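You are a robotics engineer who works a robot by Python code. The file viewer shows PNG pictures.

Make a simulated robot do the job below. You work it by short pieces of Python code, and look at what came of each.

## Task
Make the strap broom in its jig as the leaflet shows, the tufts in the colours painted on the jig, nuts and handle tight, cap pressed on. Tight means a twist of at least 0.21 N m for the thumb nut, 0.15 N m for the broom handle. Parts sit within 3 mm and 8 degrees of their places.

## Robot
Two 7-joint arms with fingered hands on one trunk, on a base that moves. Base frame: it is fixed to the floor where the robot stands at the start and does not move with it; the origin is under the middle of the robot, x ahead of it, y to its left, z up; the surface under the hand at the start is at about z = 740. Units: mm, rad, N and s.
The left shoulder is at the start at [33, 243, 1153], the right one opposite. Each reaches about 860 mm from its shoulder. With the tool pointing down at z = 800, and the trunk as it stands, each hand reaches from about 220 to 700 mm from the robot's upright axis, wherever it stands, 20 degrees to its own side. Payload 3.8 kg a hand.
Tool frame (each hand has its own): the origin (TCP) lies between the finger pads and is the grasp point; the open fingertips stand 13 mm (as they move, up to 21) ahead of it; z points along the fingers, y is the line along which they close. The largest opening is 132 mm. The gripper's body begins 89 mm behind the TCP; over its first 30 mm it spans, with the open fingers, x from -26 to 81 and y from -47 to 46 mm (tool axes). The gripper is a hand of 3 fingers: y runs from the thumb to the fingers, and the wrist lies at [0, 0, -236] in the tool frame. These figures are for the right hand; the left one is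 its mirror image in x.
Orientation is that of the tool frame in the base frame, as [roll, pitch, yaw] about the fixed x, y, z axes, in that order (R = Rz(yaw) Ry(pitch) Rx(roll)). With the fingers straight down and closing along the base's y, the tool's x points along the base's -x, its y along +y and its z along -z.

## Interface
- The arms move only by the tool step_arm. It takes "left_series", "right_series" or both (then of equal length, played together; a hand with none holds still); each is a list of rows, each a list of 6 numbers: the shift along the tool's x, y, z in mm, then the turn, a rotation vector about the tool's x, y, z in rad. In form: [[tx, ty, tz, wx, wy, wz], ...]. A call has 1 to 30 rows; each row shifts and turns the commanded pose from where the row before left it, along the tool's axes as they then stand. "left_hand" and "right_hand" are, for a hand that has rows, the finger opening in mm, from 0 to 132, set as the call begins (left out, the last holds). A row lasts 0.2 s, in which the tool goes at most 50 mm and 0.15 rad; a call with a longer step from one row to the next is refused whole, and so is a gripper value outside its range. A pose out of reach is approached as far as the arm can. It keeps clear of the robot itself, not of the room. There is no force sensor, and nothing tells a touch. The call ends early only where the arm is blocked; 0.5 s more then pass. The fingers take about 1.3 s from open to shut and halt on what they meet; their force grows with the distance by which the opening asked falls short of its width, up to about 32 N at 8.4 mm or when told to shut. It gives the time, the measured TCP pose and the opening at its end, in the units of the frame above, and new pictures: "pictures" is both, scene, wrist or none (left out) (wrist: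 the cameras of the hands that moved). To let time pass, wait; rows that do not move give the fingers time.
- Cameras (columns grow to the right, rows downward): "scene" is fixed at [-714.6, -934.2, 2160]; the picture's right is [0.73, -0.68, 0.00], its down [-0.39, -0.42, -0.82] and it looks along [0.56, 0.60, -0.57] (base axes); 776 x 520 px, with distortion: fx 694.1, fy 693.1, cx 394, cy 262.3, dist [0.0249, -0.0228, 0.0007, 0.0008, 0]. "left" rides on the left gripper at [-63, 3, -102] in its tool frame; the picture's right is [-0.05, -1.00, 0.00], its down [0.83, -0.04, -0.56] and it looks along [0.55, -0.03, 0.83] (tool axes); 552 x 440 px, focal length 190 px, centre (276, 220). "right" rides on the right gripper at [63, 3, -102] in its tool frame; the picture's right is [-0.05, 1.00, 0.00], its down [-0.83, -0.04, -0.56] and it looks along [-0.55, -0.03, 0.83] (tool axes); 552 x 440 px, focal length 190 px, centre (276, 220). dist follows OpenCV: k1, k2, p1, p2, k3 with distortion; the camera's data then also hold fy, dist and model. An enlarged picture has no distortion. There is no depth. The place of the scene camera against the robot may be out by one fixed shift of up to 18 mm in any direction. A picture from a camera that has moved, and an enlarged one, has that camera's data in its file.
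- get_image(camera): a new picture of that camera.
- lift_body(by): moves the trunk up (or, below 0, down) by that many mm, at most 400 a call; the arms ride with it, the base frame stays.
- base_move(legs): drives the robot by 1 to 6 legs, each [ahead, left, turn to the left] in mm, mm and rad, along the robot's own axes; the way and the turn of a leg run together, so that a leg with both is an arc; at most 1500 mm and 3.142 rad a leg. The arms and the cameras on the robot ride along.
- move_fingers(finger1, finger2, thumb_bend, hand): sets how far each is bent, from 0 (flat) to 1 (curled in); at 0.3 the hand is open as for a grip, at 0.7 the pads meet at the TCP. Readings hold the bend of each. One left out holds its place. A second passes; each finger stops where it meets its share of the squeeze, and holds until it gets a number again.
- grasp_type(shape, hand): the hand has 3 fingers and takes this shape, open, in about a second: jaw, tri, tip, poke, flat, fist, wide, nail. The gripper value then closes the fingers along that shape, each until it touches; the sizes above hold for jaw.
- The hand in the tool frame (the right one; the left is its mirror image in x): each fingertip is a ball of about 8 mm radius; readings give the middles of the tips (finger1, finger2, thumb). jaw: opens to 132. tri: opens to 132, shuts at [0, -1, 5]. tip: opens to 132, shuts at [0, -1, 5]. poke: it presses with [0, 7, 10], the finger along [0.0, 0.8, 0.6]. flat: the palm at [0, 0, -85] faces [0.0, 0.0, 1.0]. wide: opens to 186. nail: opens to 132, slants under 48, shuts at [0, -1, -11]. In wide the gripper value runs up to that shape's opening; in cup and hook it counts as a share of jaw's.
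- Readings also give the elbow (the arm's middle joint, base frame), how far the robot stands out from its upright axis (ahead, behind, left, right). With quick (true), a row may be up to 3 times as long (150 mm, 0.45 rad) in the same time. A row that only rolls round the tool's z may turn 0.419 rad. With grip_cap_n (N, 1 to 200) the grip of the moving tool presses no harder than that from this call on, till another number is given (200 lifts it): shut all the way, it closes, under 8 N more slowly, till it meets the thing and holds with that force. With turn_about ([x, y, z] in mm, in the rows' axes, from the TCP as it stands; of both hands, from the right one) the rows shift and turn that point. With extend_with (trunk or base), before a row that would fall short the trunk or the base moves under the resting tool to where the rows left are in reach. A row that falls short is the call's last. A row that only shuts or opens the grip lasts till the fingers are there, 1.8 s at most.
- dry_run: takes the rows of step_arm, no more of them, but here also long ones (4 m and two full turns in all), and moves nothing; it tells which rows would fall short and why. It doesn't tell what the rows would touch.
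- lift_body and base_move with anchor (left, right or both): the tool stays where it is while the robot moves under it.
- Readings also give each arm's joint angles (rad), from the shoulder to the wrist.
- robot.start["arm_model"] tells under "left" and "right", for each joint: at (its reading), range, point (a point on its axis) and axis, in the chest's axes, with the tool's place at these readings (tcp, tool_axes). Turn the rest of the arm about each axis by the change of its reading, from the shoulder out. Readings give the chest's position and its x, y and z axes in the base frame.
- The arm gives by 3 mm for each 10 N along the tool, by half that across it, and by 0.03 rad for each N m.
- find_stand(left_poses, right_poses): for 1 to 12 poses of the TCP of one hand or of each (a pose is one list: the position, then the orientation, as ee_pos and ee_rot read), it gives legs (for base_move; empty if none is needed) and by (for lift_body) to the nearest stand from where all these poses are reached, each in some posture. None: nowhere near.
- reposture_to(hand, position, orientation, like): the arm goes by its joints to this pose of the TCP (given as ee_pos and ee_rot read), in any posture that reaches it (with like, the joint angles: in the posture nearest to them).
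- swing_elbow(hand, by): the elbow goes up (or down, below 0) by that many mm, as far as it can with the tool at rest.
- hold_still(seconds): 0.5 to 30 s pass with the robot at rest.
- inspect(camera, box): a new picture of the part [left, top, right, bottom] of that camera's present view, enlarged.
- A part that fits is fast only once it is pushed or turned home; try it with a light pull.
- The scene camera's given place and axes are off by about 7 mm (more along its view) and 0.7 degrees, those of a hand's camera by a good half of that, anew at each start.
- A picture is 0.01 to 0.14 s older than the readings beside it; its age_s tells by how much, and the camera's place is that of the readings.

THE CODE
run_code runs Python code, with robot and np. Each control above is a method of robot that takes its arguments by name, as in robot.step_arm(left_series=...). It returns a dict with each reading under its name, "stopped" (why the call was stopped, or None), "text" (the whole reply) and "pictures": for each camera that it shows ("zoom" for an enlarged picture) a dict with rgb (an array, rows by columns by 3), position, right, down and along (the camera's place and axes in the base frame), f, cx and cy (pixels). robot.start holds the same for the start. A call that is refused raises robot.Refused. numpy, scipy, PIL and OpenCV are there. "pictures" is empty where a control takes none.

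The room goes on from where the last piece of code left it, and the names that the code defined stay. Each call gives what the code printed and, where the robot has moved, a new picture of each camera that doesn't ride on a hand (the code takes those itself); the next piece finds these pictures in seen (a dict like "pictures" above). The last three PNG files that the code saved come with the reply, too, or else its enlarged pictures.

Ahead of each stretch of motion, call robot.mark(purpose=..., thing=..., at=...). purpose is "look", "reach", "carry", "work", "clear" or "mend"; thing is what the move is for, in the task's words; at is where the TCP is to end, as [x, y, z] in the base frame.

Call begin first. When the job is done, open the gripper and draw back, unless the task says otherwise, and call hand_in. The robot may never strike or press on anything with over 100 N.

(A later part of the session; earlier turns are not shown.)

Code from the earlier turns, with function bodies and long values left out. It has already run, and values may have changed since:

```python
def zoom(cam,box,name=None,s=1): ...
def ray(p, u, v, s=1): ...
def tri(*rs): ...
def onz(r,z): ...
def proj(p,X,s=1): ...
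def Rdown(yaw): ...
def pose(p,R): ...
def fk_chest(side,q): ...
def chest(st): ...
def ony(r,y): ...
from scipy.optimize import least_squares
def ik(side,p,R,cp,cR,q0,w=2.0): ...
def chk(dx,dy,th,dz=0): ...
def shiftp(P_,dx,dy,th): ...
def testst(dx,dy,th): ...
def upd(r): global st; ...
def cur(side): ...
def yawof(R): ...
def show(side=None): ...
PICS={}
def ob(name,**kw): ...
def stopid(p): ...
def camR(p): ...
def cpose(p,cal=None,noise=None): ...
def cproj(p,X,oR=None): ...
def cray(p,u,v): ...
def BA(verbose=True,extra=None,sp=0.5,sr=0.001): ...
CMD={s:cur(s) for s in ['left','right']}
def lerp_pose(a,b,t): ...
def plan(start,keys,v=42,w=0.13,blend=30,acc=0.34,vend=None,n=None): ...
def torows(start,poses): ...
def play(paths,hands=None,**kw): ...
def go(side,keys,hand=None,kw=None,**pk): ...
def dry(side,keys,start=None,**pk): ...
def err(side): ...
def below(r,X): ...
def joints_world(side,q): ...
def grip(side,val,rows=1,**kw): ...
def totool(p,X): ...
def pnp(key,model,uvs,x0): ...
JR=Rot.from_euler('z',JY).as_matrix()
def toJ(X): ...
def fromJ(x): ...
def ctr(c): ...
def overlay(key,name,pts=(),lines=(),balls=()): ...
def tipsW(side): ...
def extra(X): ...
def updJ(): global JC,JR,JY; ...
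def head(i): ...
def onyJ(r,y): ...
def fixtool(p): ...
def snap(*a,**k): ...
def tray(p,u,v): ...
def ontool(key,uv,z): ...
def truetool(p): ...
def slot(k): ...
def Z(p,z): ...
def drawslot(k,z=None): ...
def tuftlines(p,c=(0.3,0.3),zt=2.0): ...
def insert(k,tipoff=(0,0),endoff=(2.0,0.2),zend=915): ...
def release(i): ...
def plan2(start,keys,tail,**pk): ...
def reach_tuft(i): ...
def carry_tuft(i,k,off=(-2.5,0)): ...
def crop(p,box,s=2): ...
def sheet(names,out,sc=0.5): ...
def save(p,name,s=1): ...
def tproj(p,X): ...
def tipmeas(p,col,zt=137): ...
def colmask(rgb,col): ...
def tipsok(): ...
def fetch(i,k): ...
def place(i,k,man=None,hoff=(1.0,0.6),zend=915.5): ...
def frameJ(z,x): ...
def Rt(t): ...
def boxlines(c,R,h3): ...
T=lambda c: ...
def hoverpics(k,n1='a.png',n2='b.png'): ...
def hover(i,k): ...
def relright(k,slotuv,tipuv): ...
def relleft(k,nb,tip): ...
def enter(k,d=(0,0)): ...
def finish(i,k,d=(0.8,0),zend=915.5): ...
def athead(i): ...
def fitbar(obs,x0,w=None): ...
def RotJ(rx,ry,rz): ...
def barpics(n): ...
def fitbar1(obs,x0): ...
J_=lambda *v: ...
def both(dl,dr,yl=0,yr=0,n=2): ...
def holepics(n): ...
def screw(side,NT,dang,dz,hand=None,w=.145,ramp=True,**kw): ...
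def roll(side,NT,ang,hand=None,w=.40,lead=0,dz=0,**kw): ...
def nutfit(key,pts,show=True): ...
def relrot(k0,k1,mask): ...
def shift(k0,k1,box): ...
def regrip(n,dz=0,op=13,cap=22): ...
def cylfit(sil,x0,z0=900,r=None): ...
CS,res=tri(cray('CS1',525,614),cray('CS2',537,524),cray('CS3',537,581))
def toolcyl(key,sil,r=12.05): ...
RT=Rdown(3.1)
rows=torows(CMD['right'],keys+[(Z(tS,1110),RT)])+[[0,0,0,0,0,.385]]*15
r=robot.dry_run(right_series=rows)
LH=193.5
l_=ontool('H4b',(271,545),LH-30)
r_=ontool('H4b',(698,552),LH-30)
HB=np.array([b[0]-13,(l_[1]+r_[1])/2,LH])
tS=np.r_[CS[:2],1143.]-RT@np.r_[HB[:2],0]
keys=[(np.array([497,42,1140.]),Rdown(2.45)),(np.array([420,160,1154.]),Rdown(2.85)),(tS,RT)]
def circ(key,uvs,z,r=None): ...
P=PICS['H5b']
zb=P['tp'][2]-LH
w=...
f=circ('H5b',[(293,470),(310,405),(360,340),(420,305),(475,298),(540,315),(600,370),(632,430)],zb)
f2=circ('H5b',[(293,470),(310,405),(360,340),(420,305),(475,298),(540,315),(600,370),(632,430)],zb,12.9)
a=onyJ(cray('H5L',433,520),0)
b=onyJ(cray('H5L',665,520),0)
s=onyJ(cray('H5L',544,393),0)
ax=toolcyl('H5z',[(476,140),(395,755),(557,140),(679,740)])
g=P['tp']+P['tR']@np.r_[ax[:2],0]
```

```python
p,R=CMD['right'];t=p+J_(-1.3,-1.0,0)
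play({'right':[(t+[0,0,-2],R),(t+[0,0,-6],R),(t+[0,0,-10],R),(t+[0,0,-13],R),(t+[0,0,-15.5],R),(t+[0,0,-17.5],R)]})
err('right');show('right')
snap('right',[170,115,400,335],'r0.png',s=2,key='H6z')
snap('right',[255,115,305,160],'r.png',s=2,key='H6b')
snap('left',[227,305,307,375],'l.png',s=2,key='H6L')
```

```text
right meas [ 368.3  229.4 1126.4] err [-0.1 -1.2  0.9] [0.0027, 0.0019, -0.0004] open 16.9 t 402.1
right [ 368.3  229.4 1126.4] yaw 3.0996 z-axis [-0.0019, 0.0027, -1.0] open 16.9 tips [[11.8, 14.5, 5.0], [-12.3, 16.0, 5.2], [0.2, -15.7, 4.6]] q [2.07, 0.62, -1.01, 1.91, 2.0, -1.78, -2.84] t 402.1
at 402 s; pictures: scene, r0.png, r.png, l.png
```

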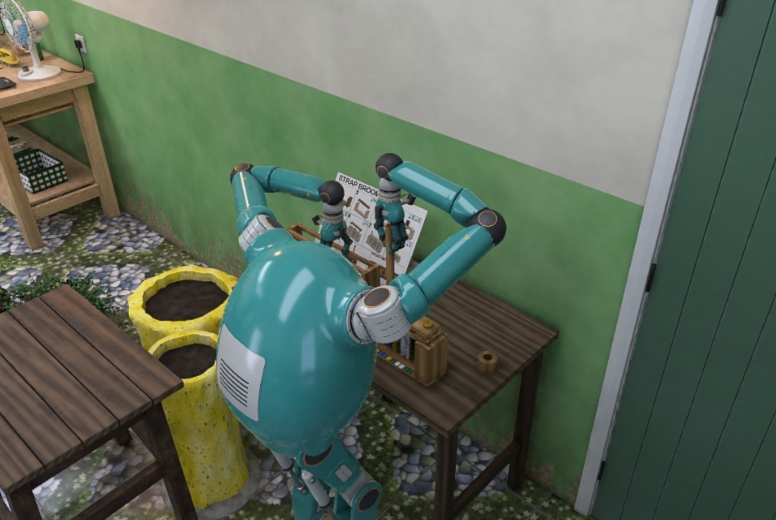

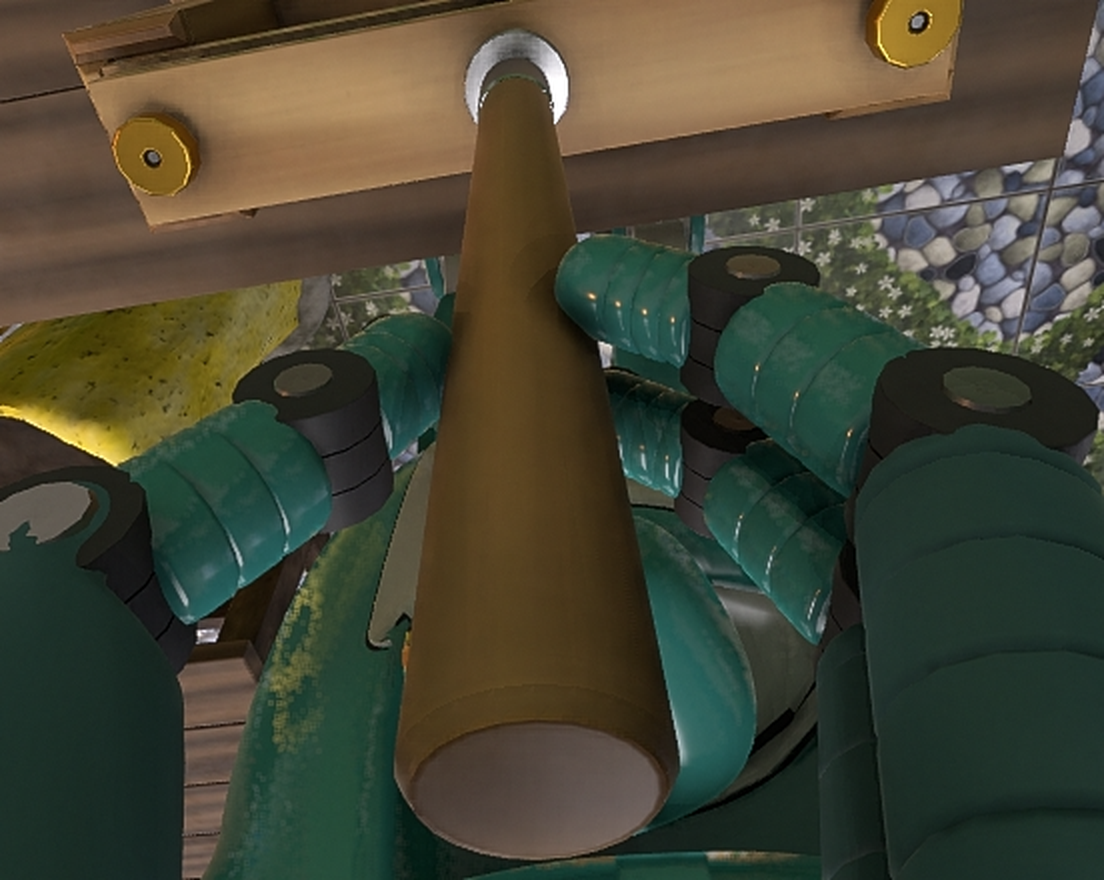

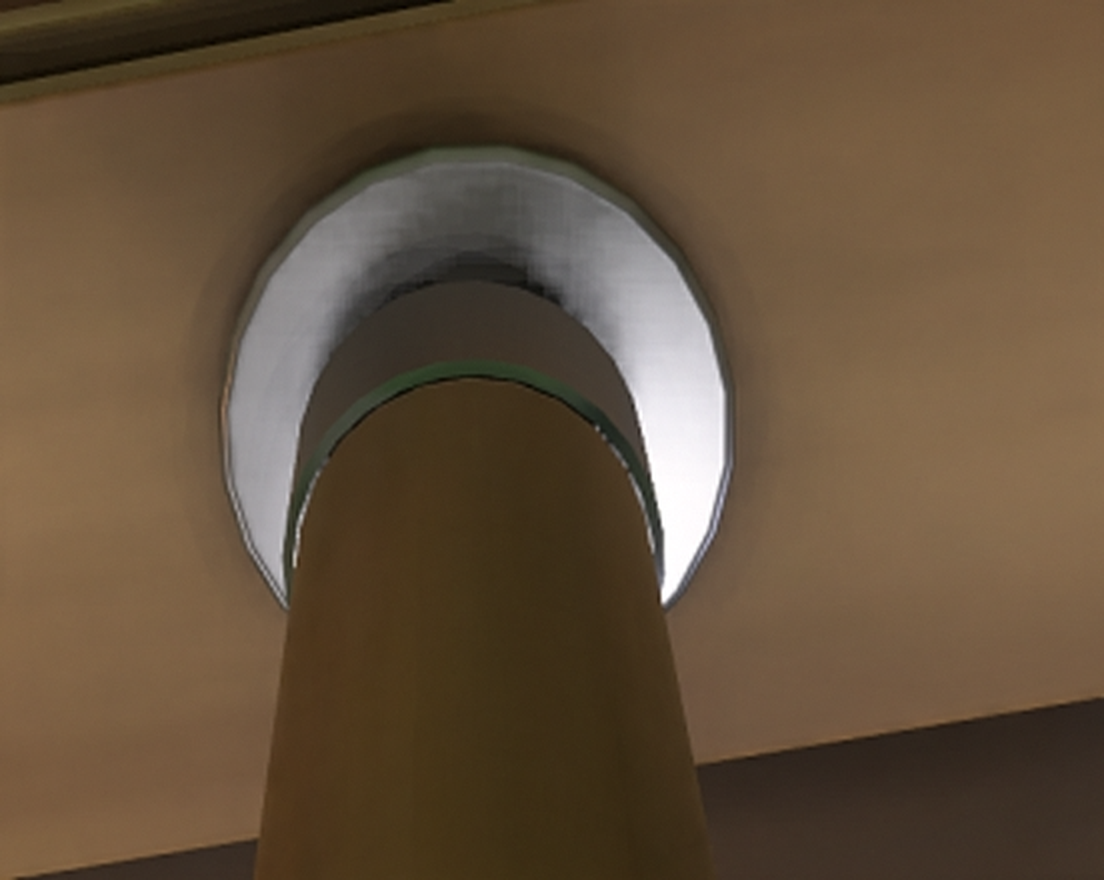

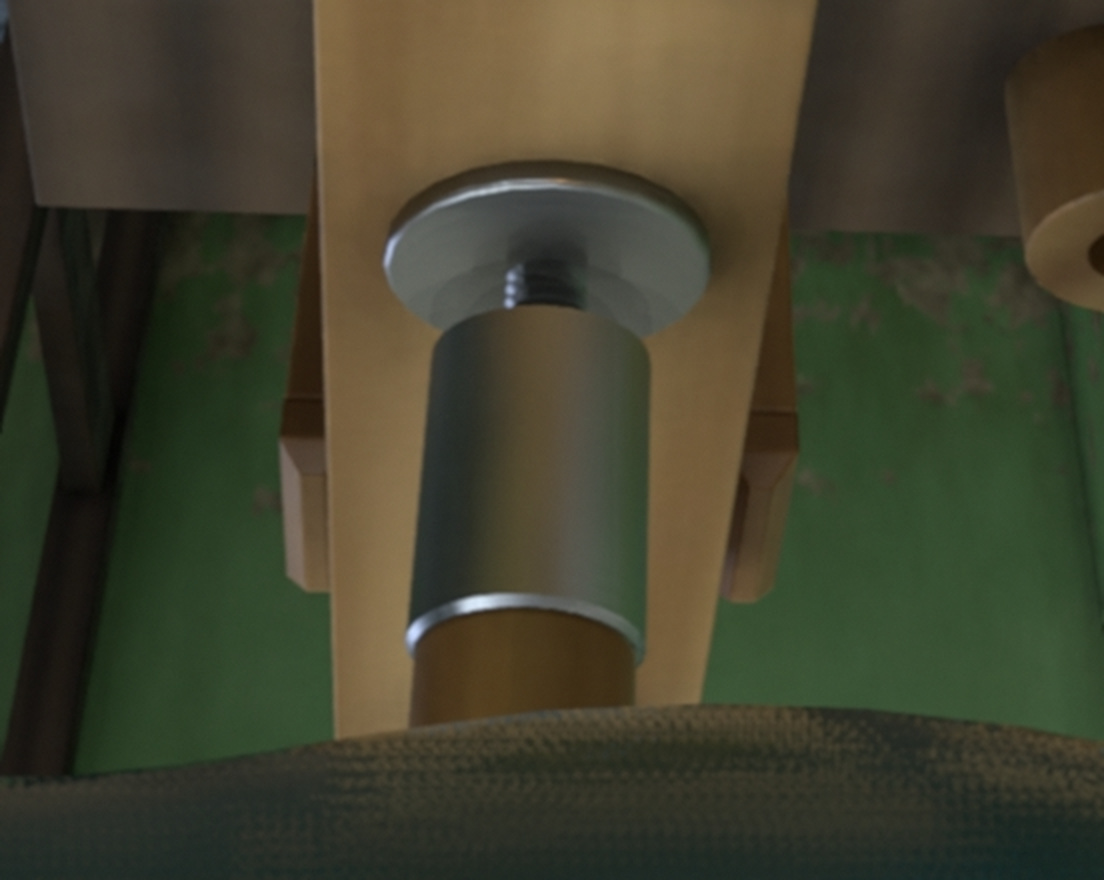

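```python
print('apex',onyJ(cray('H6L',542,305),13),'washer apex',onyJ(cray('H6L',548,186),19.5))
P=PICS['H6b']
w=circ('H6b',[(285,605),(228,500),(221,400),(262,270),(340,185),(430,149),(510,147),(620,195),(705,300),(735,420),(722,520),(668,606)],918.0);print('washer',w)
ax=toolcyl('H6z',[(476,140),(394,760),(558,140),(679,745)])
g=P['tp']+P['tR']@np.r_[ax[:2],0];dg=(g-w[0]);print('grip centre vs washer J',dg@JR)
p,R=CMD['right'];t=p-np.r_[dg[:2],0]*0.9
play({'right':[(p+(t-p)*.4+[0,0,-1.5],R),(p+(t-p)*.8+[0,0,-3.5],R),(t+[0,0,-5],R),(t+[0,0,-6.5],R)]})
err('right');show('right')
snap('right',[170,115,400,335],'r0.png',s=2,key='H7z')
snap('right',[255,115,305,160],'r.png',s=2,key='H7b')
snap('left',[227,305,307,375],'l.png',s=2,key='H7L')
```

```text
apex [ -2.2  13.  931.7] washer apex [ -2.2  19.5 921.4]
washer (array([370.9, 226.7, 918. ]), np.float64(19.87005402287646), array([-0.1,  0.1, -0.1, -0. ,  0.1,  0.1,  0. , -0.2, -0.2,  0. ,  0.3, -0.1]))
H6z axis at TCP [-0.7  2.4] lean [0.0182, -0.0073] res [-0.  0.  0. -0.]
grip centre vs washer J [ -3.4  -0.8 208.4]
right meas [ 371.6  229.8 1120.4] err [ 0.2 -1.7  1.4] [0.0027, 0.0019, -0.0004] open 16.9 t 403.4
right [ 371.6  229.8 1120.4] yaw 3.0996 z-axis [-0.0019, 0.0027, -1.0] open 16.9 tips [[11.8, 14.5, 5.0], [-12.3, 16.0, 5.2], [0.6, -15.8, 3.2]] q [2.07, 0.63, -1.03, 1.9, 1.99, -1.76, -2.86] t 403.4
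at 403 s; pictures: scene, r0.png, r.png, l.png
```

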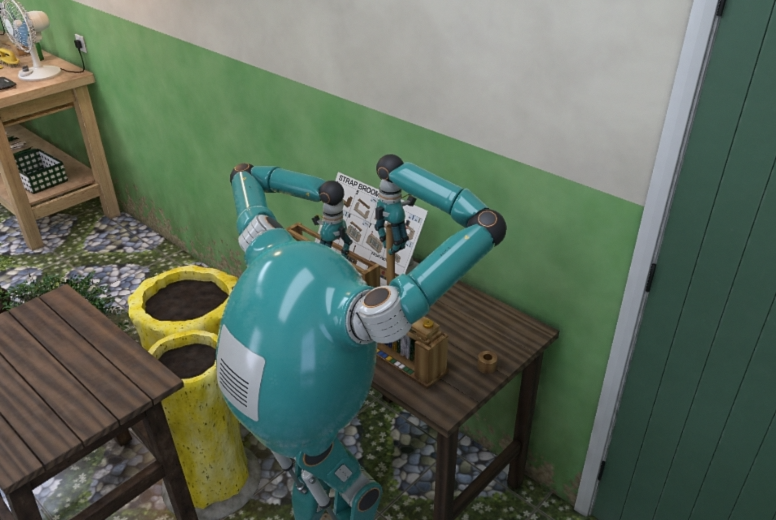

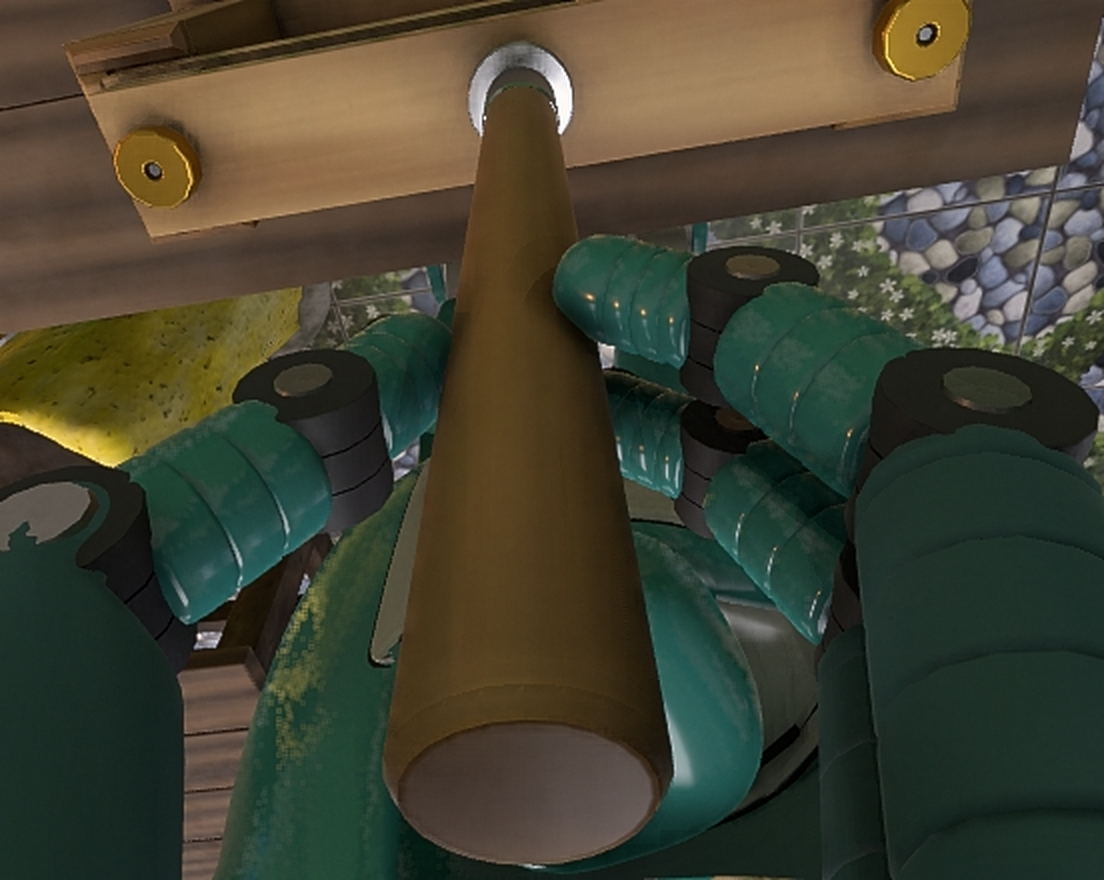

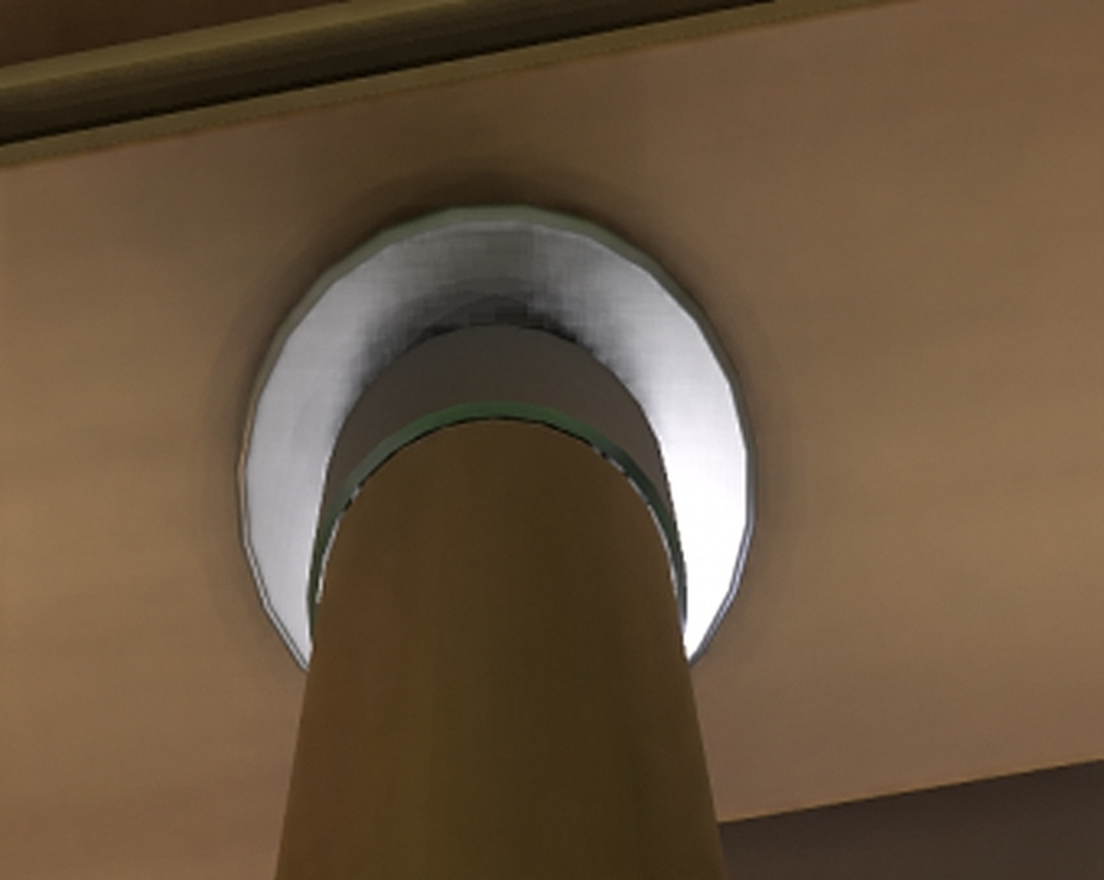

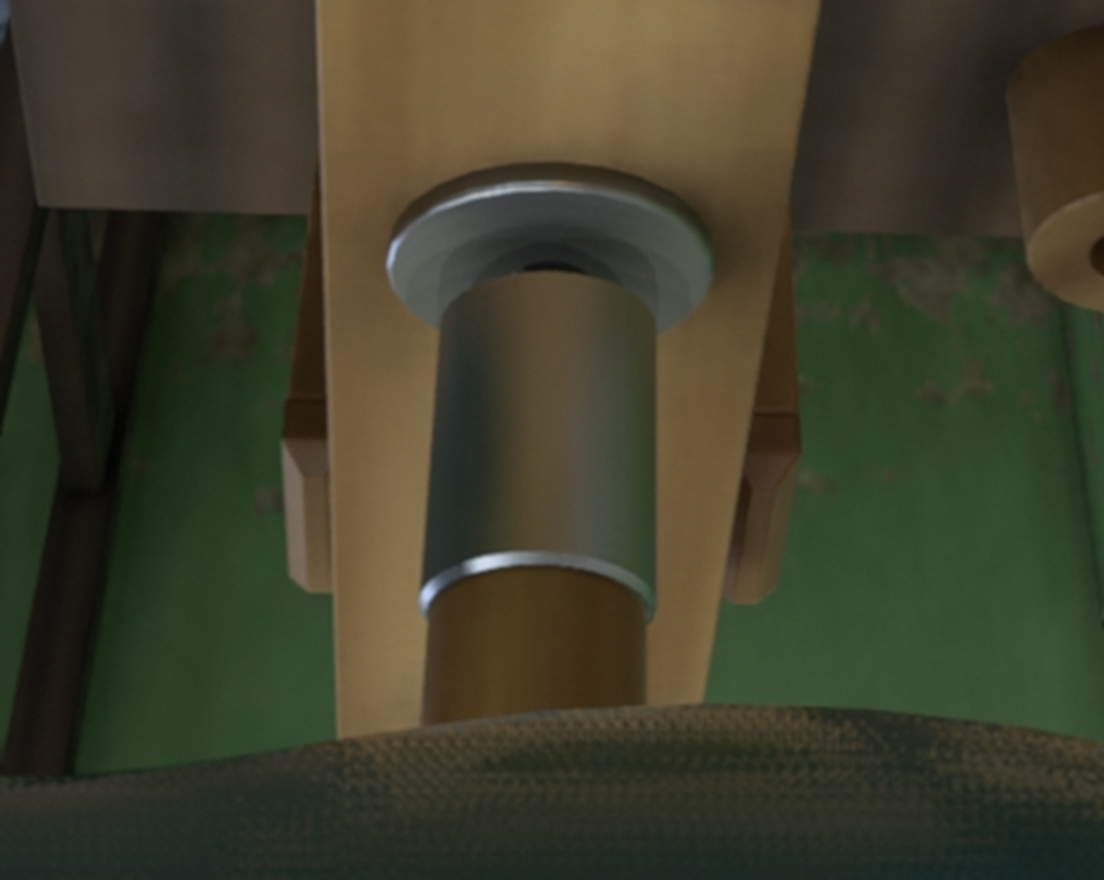

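```python
print('apex',onyJ(cray('H7L',548,269),13))
ax=toolcyl('H7z',[(482,140),(385,760),(562,140),(670,745)])
NH=np.r_[ax[:2],0]
robot.mark(purpose='work',thing='broom handle',at=[371,229,1114])
TH=0
roll('right',NH,np.radians(333),w=.28);TH+=333
err('right');show('right')
snap('right',[170,115,400,335],'r0.png',s=2,key='H8z')
snap('left',[227,305,307,375],'l.png',s=2,key='H8L')
```

```text
apex [ -2.1  13.  927.4]
H7z axis at TCP [-1.2  2.3] lean [0.0105, 0.0039] res [ 0.  0.  0. -0.]
right meas [ 371.8  230.9 1119.3] err [ 1.6 -0.9  0.3] [0.0011, 0.0038, -0.0057] open 16.9 t 408.2
right [ 371.8  230.9 1119.3] yaw -2.7176 z-axis [-0.0038, 0.0011, -1.0] open 16.9 tips [[12.2, 15.9, 3.7], [-12.3, 16.0, 5.2], [0.3, -16.3, 3.6]] q [2.67, 0.74, -1.75, 1.92, 2.4, -1.24, 2.6] t 408.2
at 408 s; pictures: scene, r0.png, l.png
```

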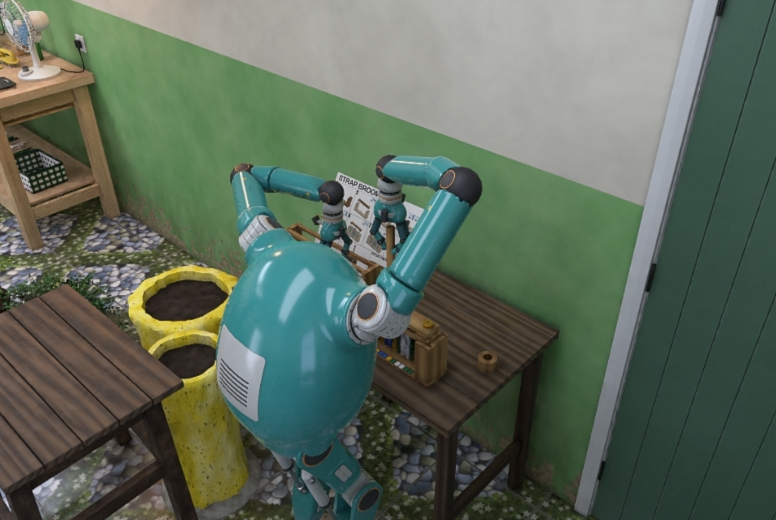

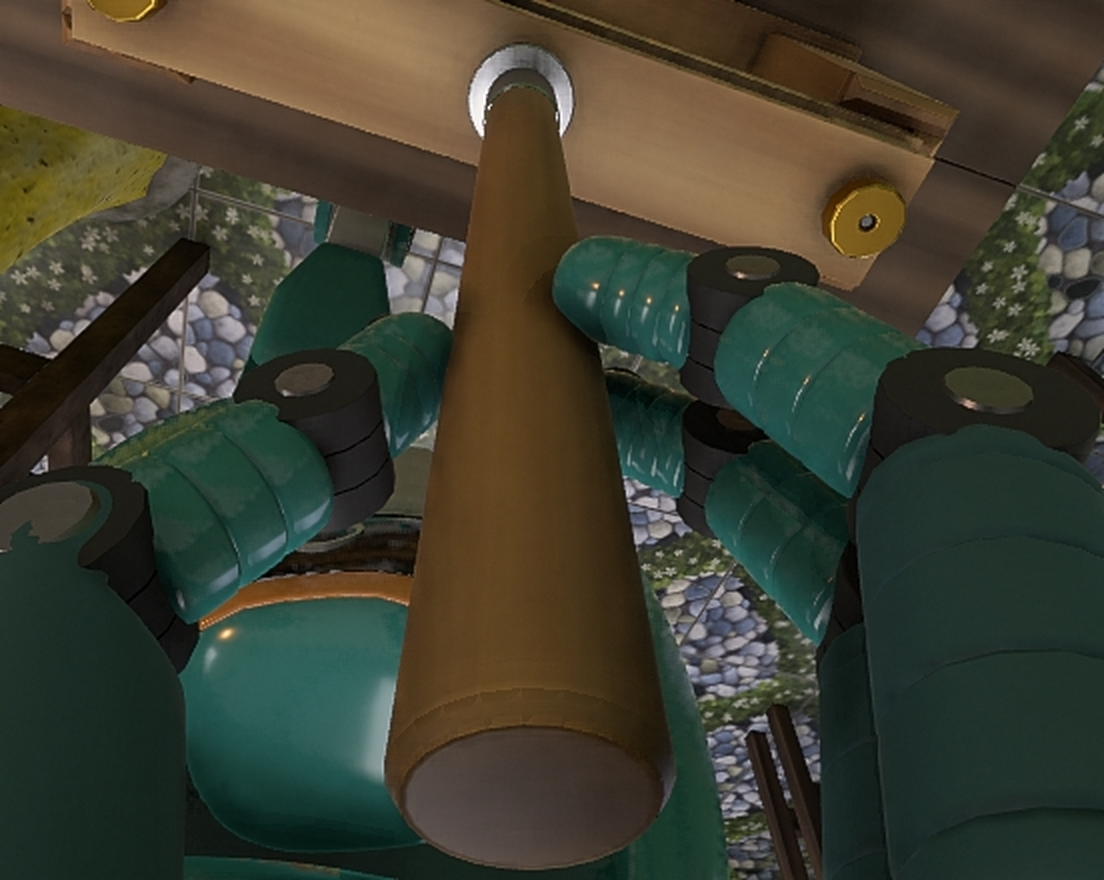

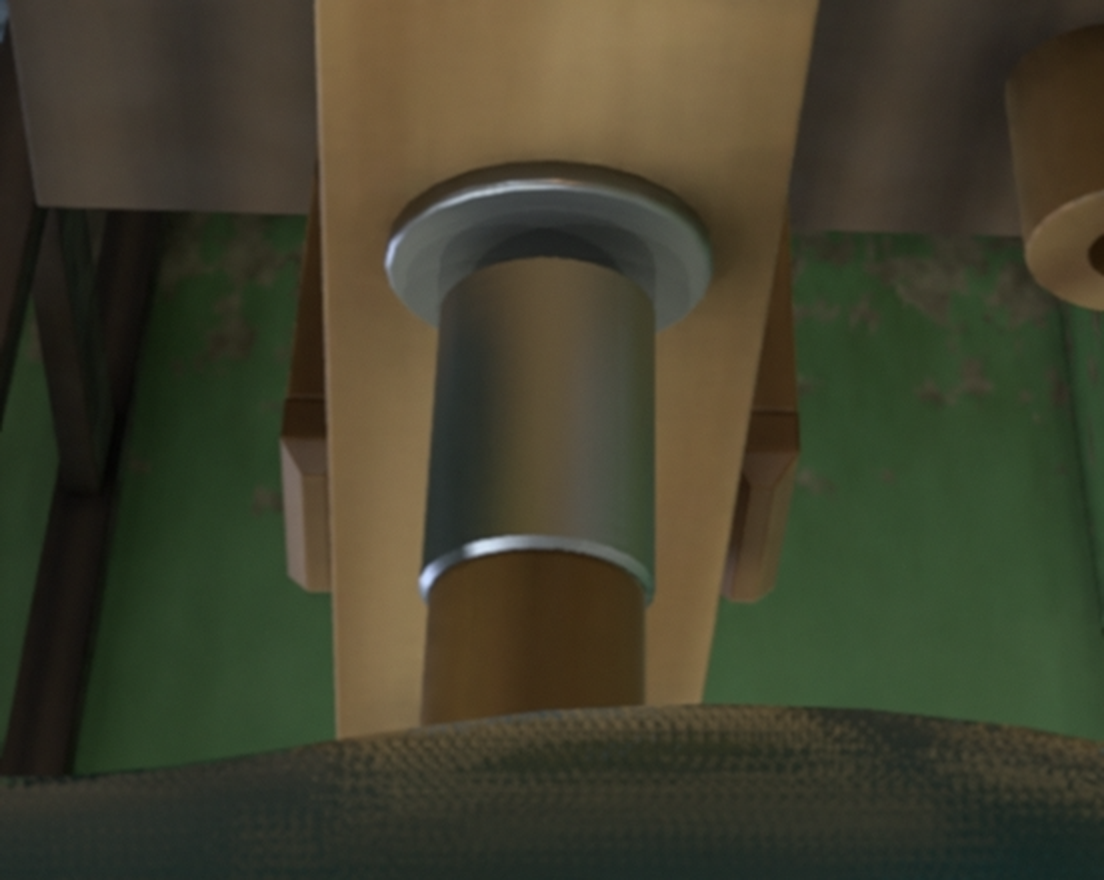

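```python
roll('right',NH,-np.radians(333),hand=42,lead=1,dz=0.5)
err('right');show('right')
snap('right',[170,115,400,335],'r0.png',s=2,key='H9z')
snap('left',[227,305,307,375],'l.png',s=2,key='H9L')
```

```text
right meas [ 371.2  231.9 1117.9] err [-0.2  0.4 -0.6] [0.0027, 0.0029, 0.0016] open 43.2 t 412.8
right [ 371.2  231.9 1117.9] yaw 3.1016 z-axis [-0.0029, 0.0027, -1.0] open 43.2 tips [[12.5, 28.5, 4.9], [-12.1, 29.0, 5.5], [-0.2, -30.0, 3.8]] q [2.02, 0.6, -0.97, 1.91, 1.95, -1.81, -2.83] t 412.8
at 413 s; pictures: scene, r0.png, l.png
```

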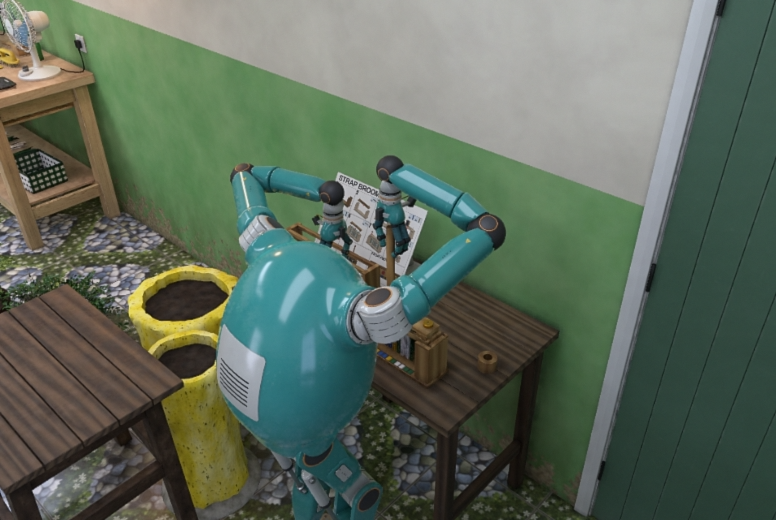

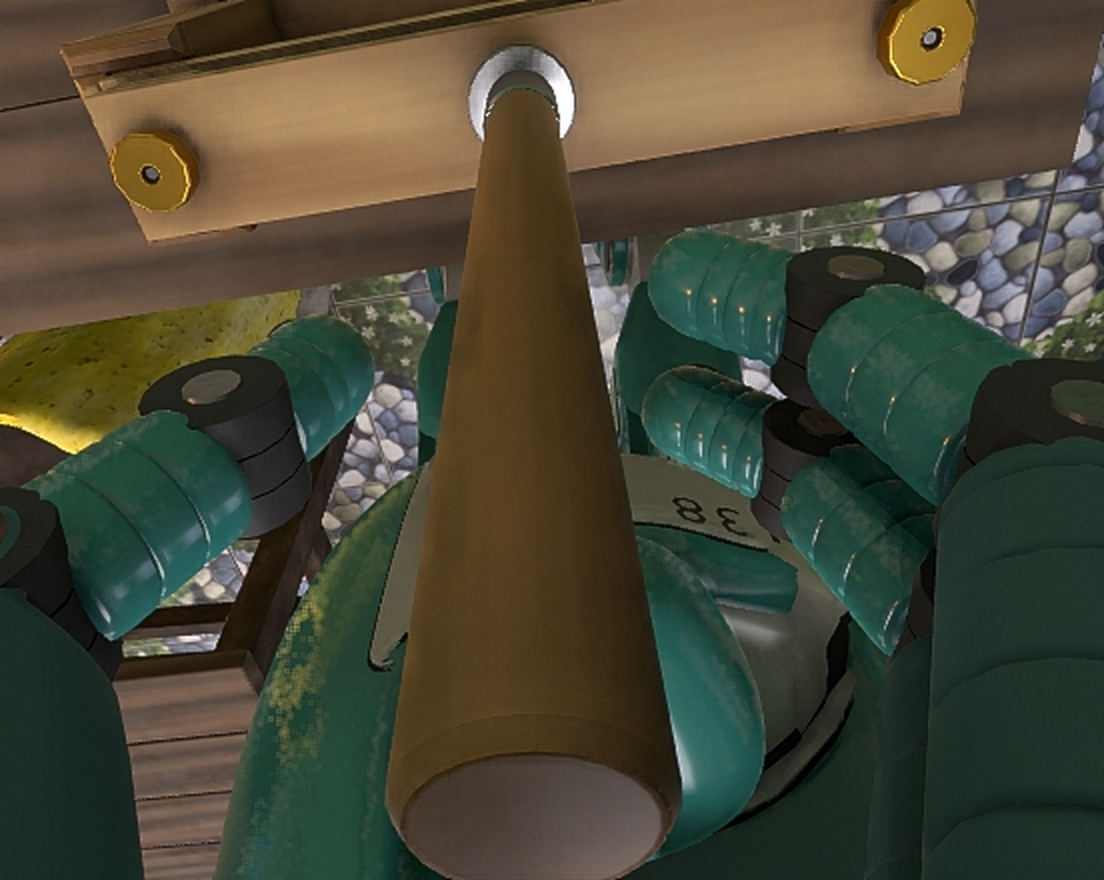

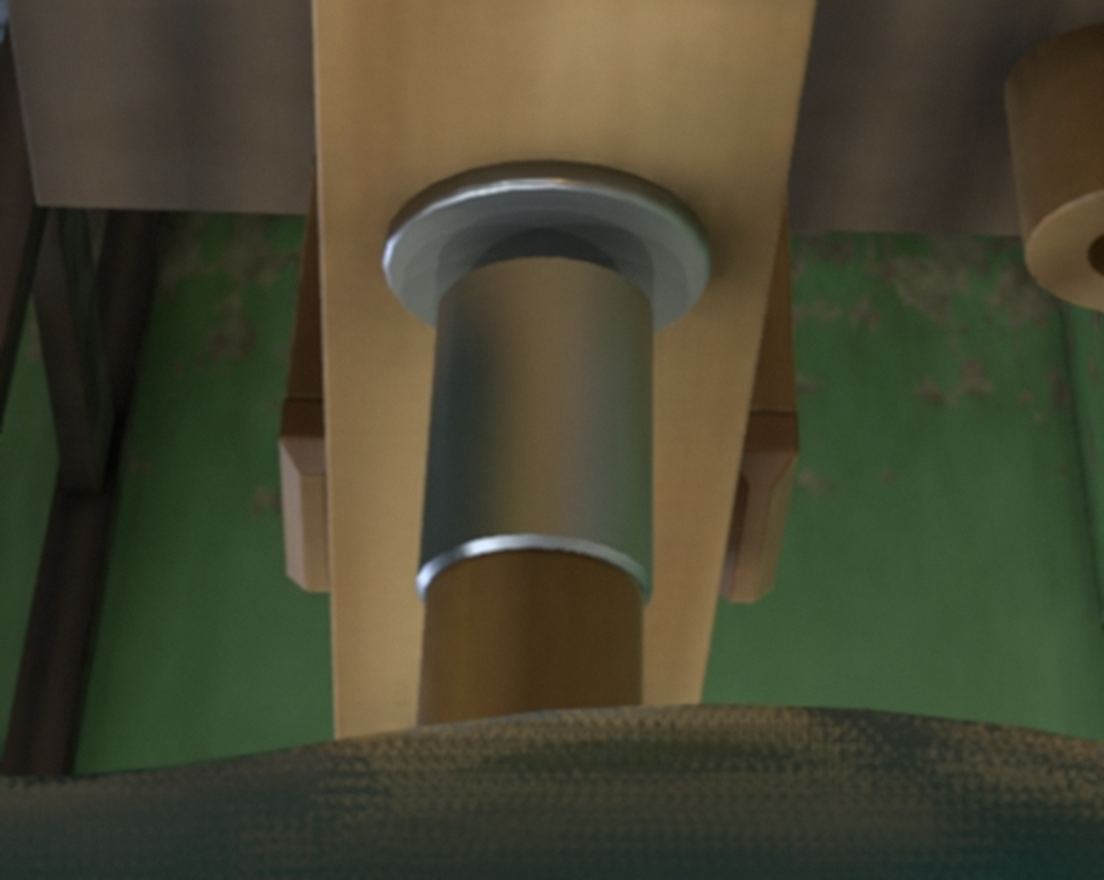

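```python
ax=toolcyl('H9z',[(482,143),(386,790),(563,143),(680,778)])
NH=np.array([-0.2,2.6,0])
def regripR(n,dz=0,op=13,cap=18):
    p,R=CMD['right'];t=p+R@np.r_[(n[:2]-NH[:2]),dz]
    play({'right':[(p+(t-p)*.6,R),(t,R),(t,R)]},{'right':op},grip_cap_n=cap)
regripR(ax)
err('right');show('right')
roll('right',NH,np.radians(335),w=.33,lead=1,dz=1.4);TH+=335
err('right');show('right')
roll('right',NH,-np.radians(335),hand=42,lead=1,dz=0)
err('right');show('right')
snap('right',[170,115,400,335],'r0.png',s=2,key='H10z')
snap('left',[227,305,307,375],'l.png',s=2,key='H10L')
```

```text
H9z axis at TCP [-1.4  2.6] lean [0.0121, 0.0026] res [-0. -0. -0. -0.]
right meas [ 370.9  231.7 1116.8] err [ 0.7  0.2 -1.7] [-0.0004, 0.004, -0.0054] open 17.8 t 414.6
right [ 370.9  231.7 1116.8] yaw 3.0946 z-axis [-0.004, -0.0004, -1.0] open 17.8 tips [[12.2, 15.8, 4.8], [-12.2, 15.1, 5.2], [0.6, -16.1, 3.1]] q [2.03, 0.6, -0.99, 1.91, 1.96, -1.8, -2.83] t 414.6
right meas [ 370.2  230.5 1113.1] err [ 1.1 -0.9 -4. ] [0.0068, 0.0061, -0.0008] open 15.8 t 419.0
right [ 370.2  230.5 1113.1] yaw -2.7476 z-axis [-0.0061, 0.0068, -1.0] open 15.8 tips [[12.2, 15.8, 4.8], [-12.2, 15.1, 5.2], [-0.6, -16.0, 3.5]] q [2.66, 0.74, -1.75, 1.93, 2.39, -1.22, 2.64] t 419.0
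right meas [ 371.2  231.  1114.9] err [ 1.  -0.5 -2.2] [0.0026, 0.0009, 0.0016] open 40.9 t 423.9
right [ 371.2  231.  1114.9] yaw 3.1016 z-axis [-0.0009, 0.0026, -1.0] open 40.9 tips [[11.8, 29.3, 4.6], [-11.7, 29.3, 5.5], [-0.2, -30.0, 3.5]] q [2.02, 0.59, -0.97, 1.91, 1.95, -1.82, -2.82] t 423.9
at 424 s; pictures: scene, r0.png, l.png
```

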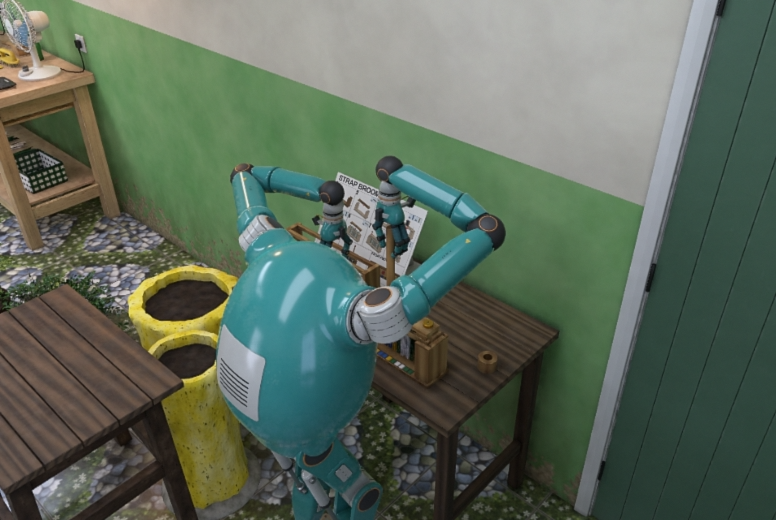

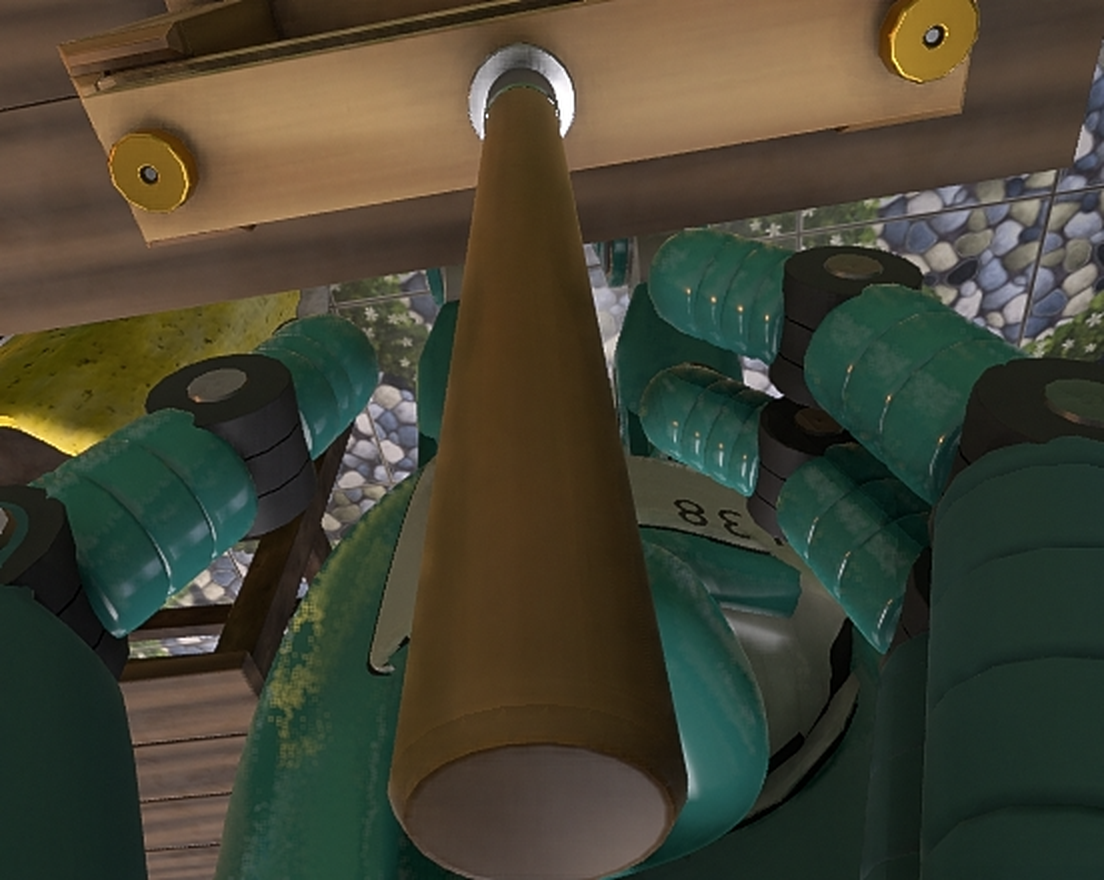

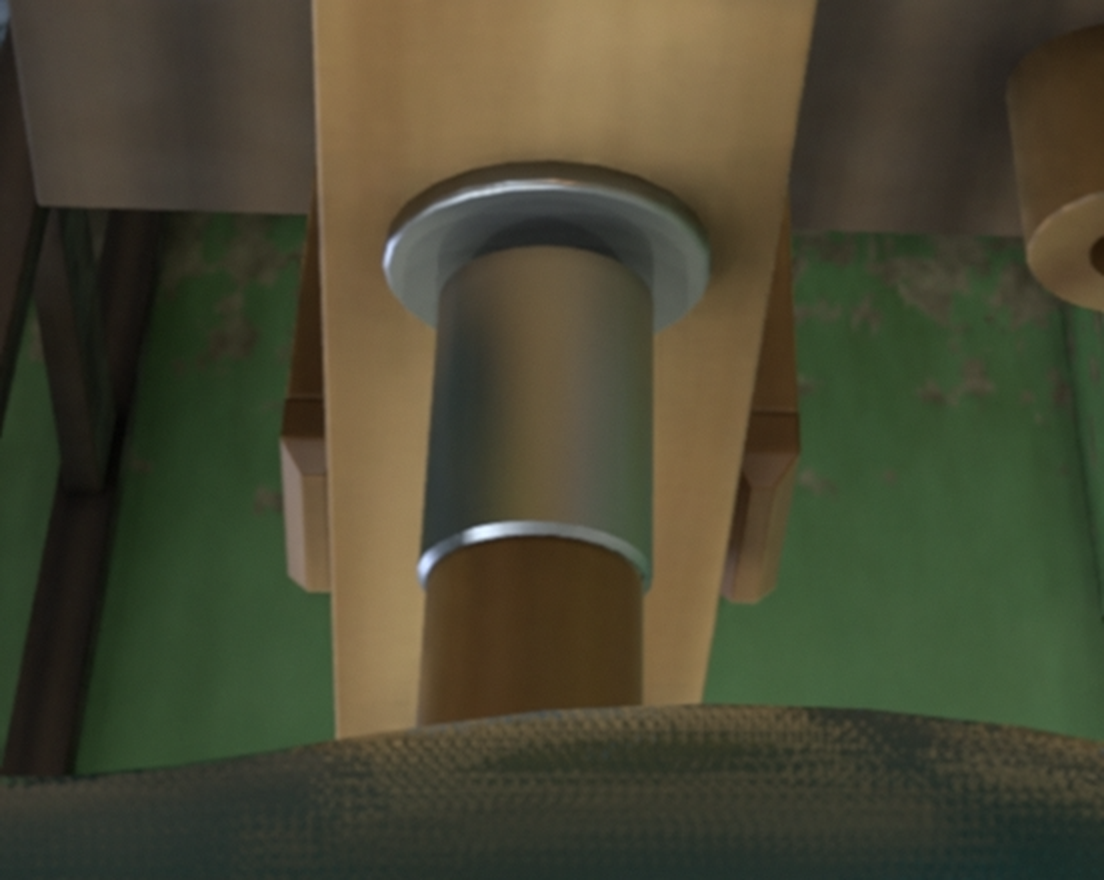

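```python
ax=toolcyl('H10z',[(483,142),(389,785),(564,142),(686,775)])
regripR(ax)
roll('right',NH,np.radians(335),w=.33,lead=1,dz=1.4);TH+=335
err('right')
roll('right',NH,-np.radians(335),hand=42,lead=1,dz=0)
err('right')
snap('left',[227,305,307,375],'l0.png',s=1,key='H11L')
regripR(NH)
roll('right',NH,np.radians(335),w=.33,lead=1,dz=1.4);TH+=335
err('right');show('right')
roll('right',NH,-np.radians(335),hand=42,lead=1,dz=0)
err('right');show('right')
snap('right',[170,115,400,335],'r0.png',s=2,key='H12z')
snap('left',[227,305,307,375],'l.png',s=2,key='H12L');print(TH)
```

```text
H10z axis at TCP [-0.8  3. ] lean [0.0089, 0.0022] res [ 0. -0.  0.  0.]
right meas [ 370.   231.7 1113.8] err [ 1.5  0.7 -1.9] [0.0031, 0.0045, 0.0003] open 17.2 t 429.9
right meas [ 370.   230.7 1114.5] err [ 0.4 -0.5 -1.2] [0.0028, 0.0039, 0.0016] open 43.0 t 434.6
right meas [ 369.7  230.7 1111.6] err [ 1.2 -0.3 -2.7] [0.0035, 0.0036, -0.0027] open 16.6 t 440.6
right [ 369.7  230.7 1111.6] yaw -2.7496 z-axis [-0.0036, 0.0035, -1.0] open 16.6 tips [[12.0, 15.9, 4.8], [-12.3, 15.0, 4.3], [0.8, -16.6, 4.2]] q [2.67, 0.74, -1.76, 1.94, 2.4, -1.22, 2.64] t 440.6
right meas [ 369.8  230.1 1112.7] err [ 0.2 -1.1 -1.6] [0.0026, 0.0009, -0.0014] open 41.9 t 445.3
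right [ 369.8  230.1 1112.7] yaw 3.0986 z-axis [-0.0009, 0.0026, -1.0] open 41.9 tips [[12.2, 29.6, 5.2], [-11.7, 29.1, 5.1], [0.1, -30.3, 3.9]] q [2.02, 0.6, -0.97, 1.92, 1.95, -1.81, -2.82] t 445.3
1338
at 445 s; pictures: scene, l0.png, r0.png, l.png
```

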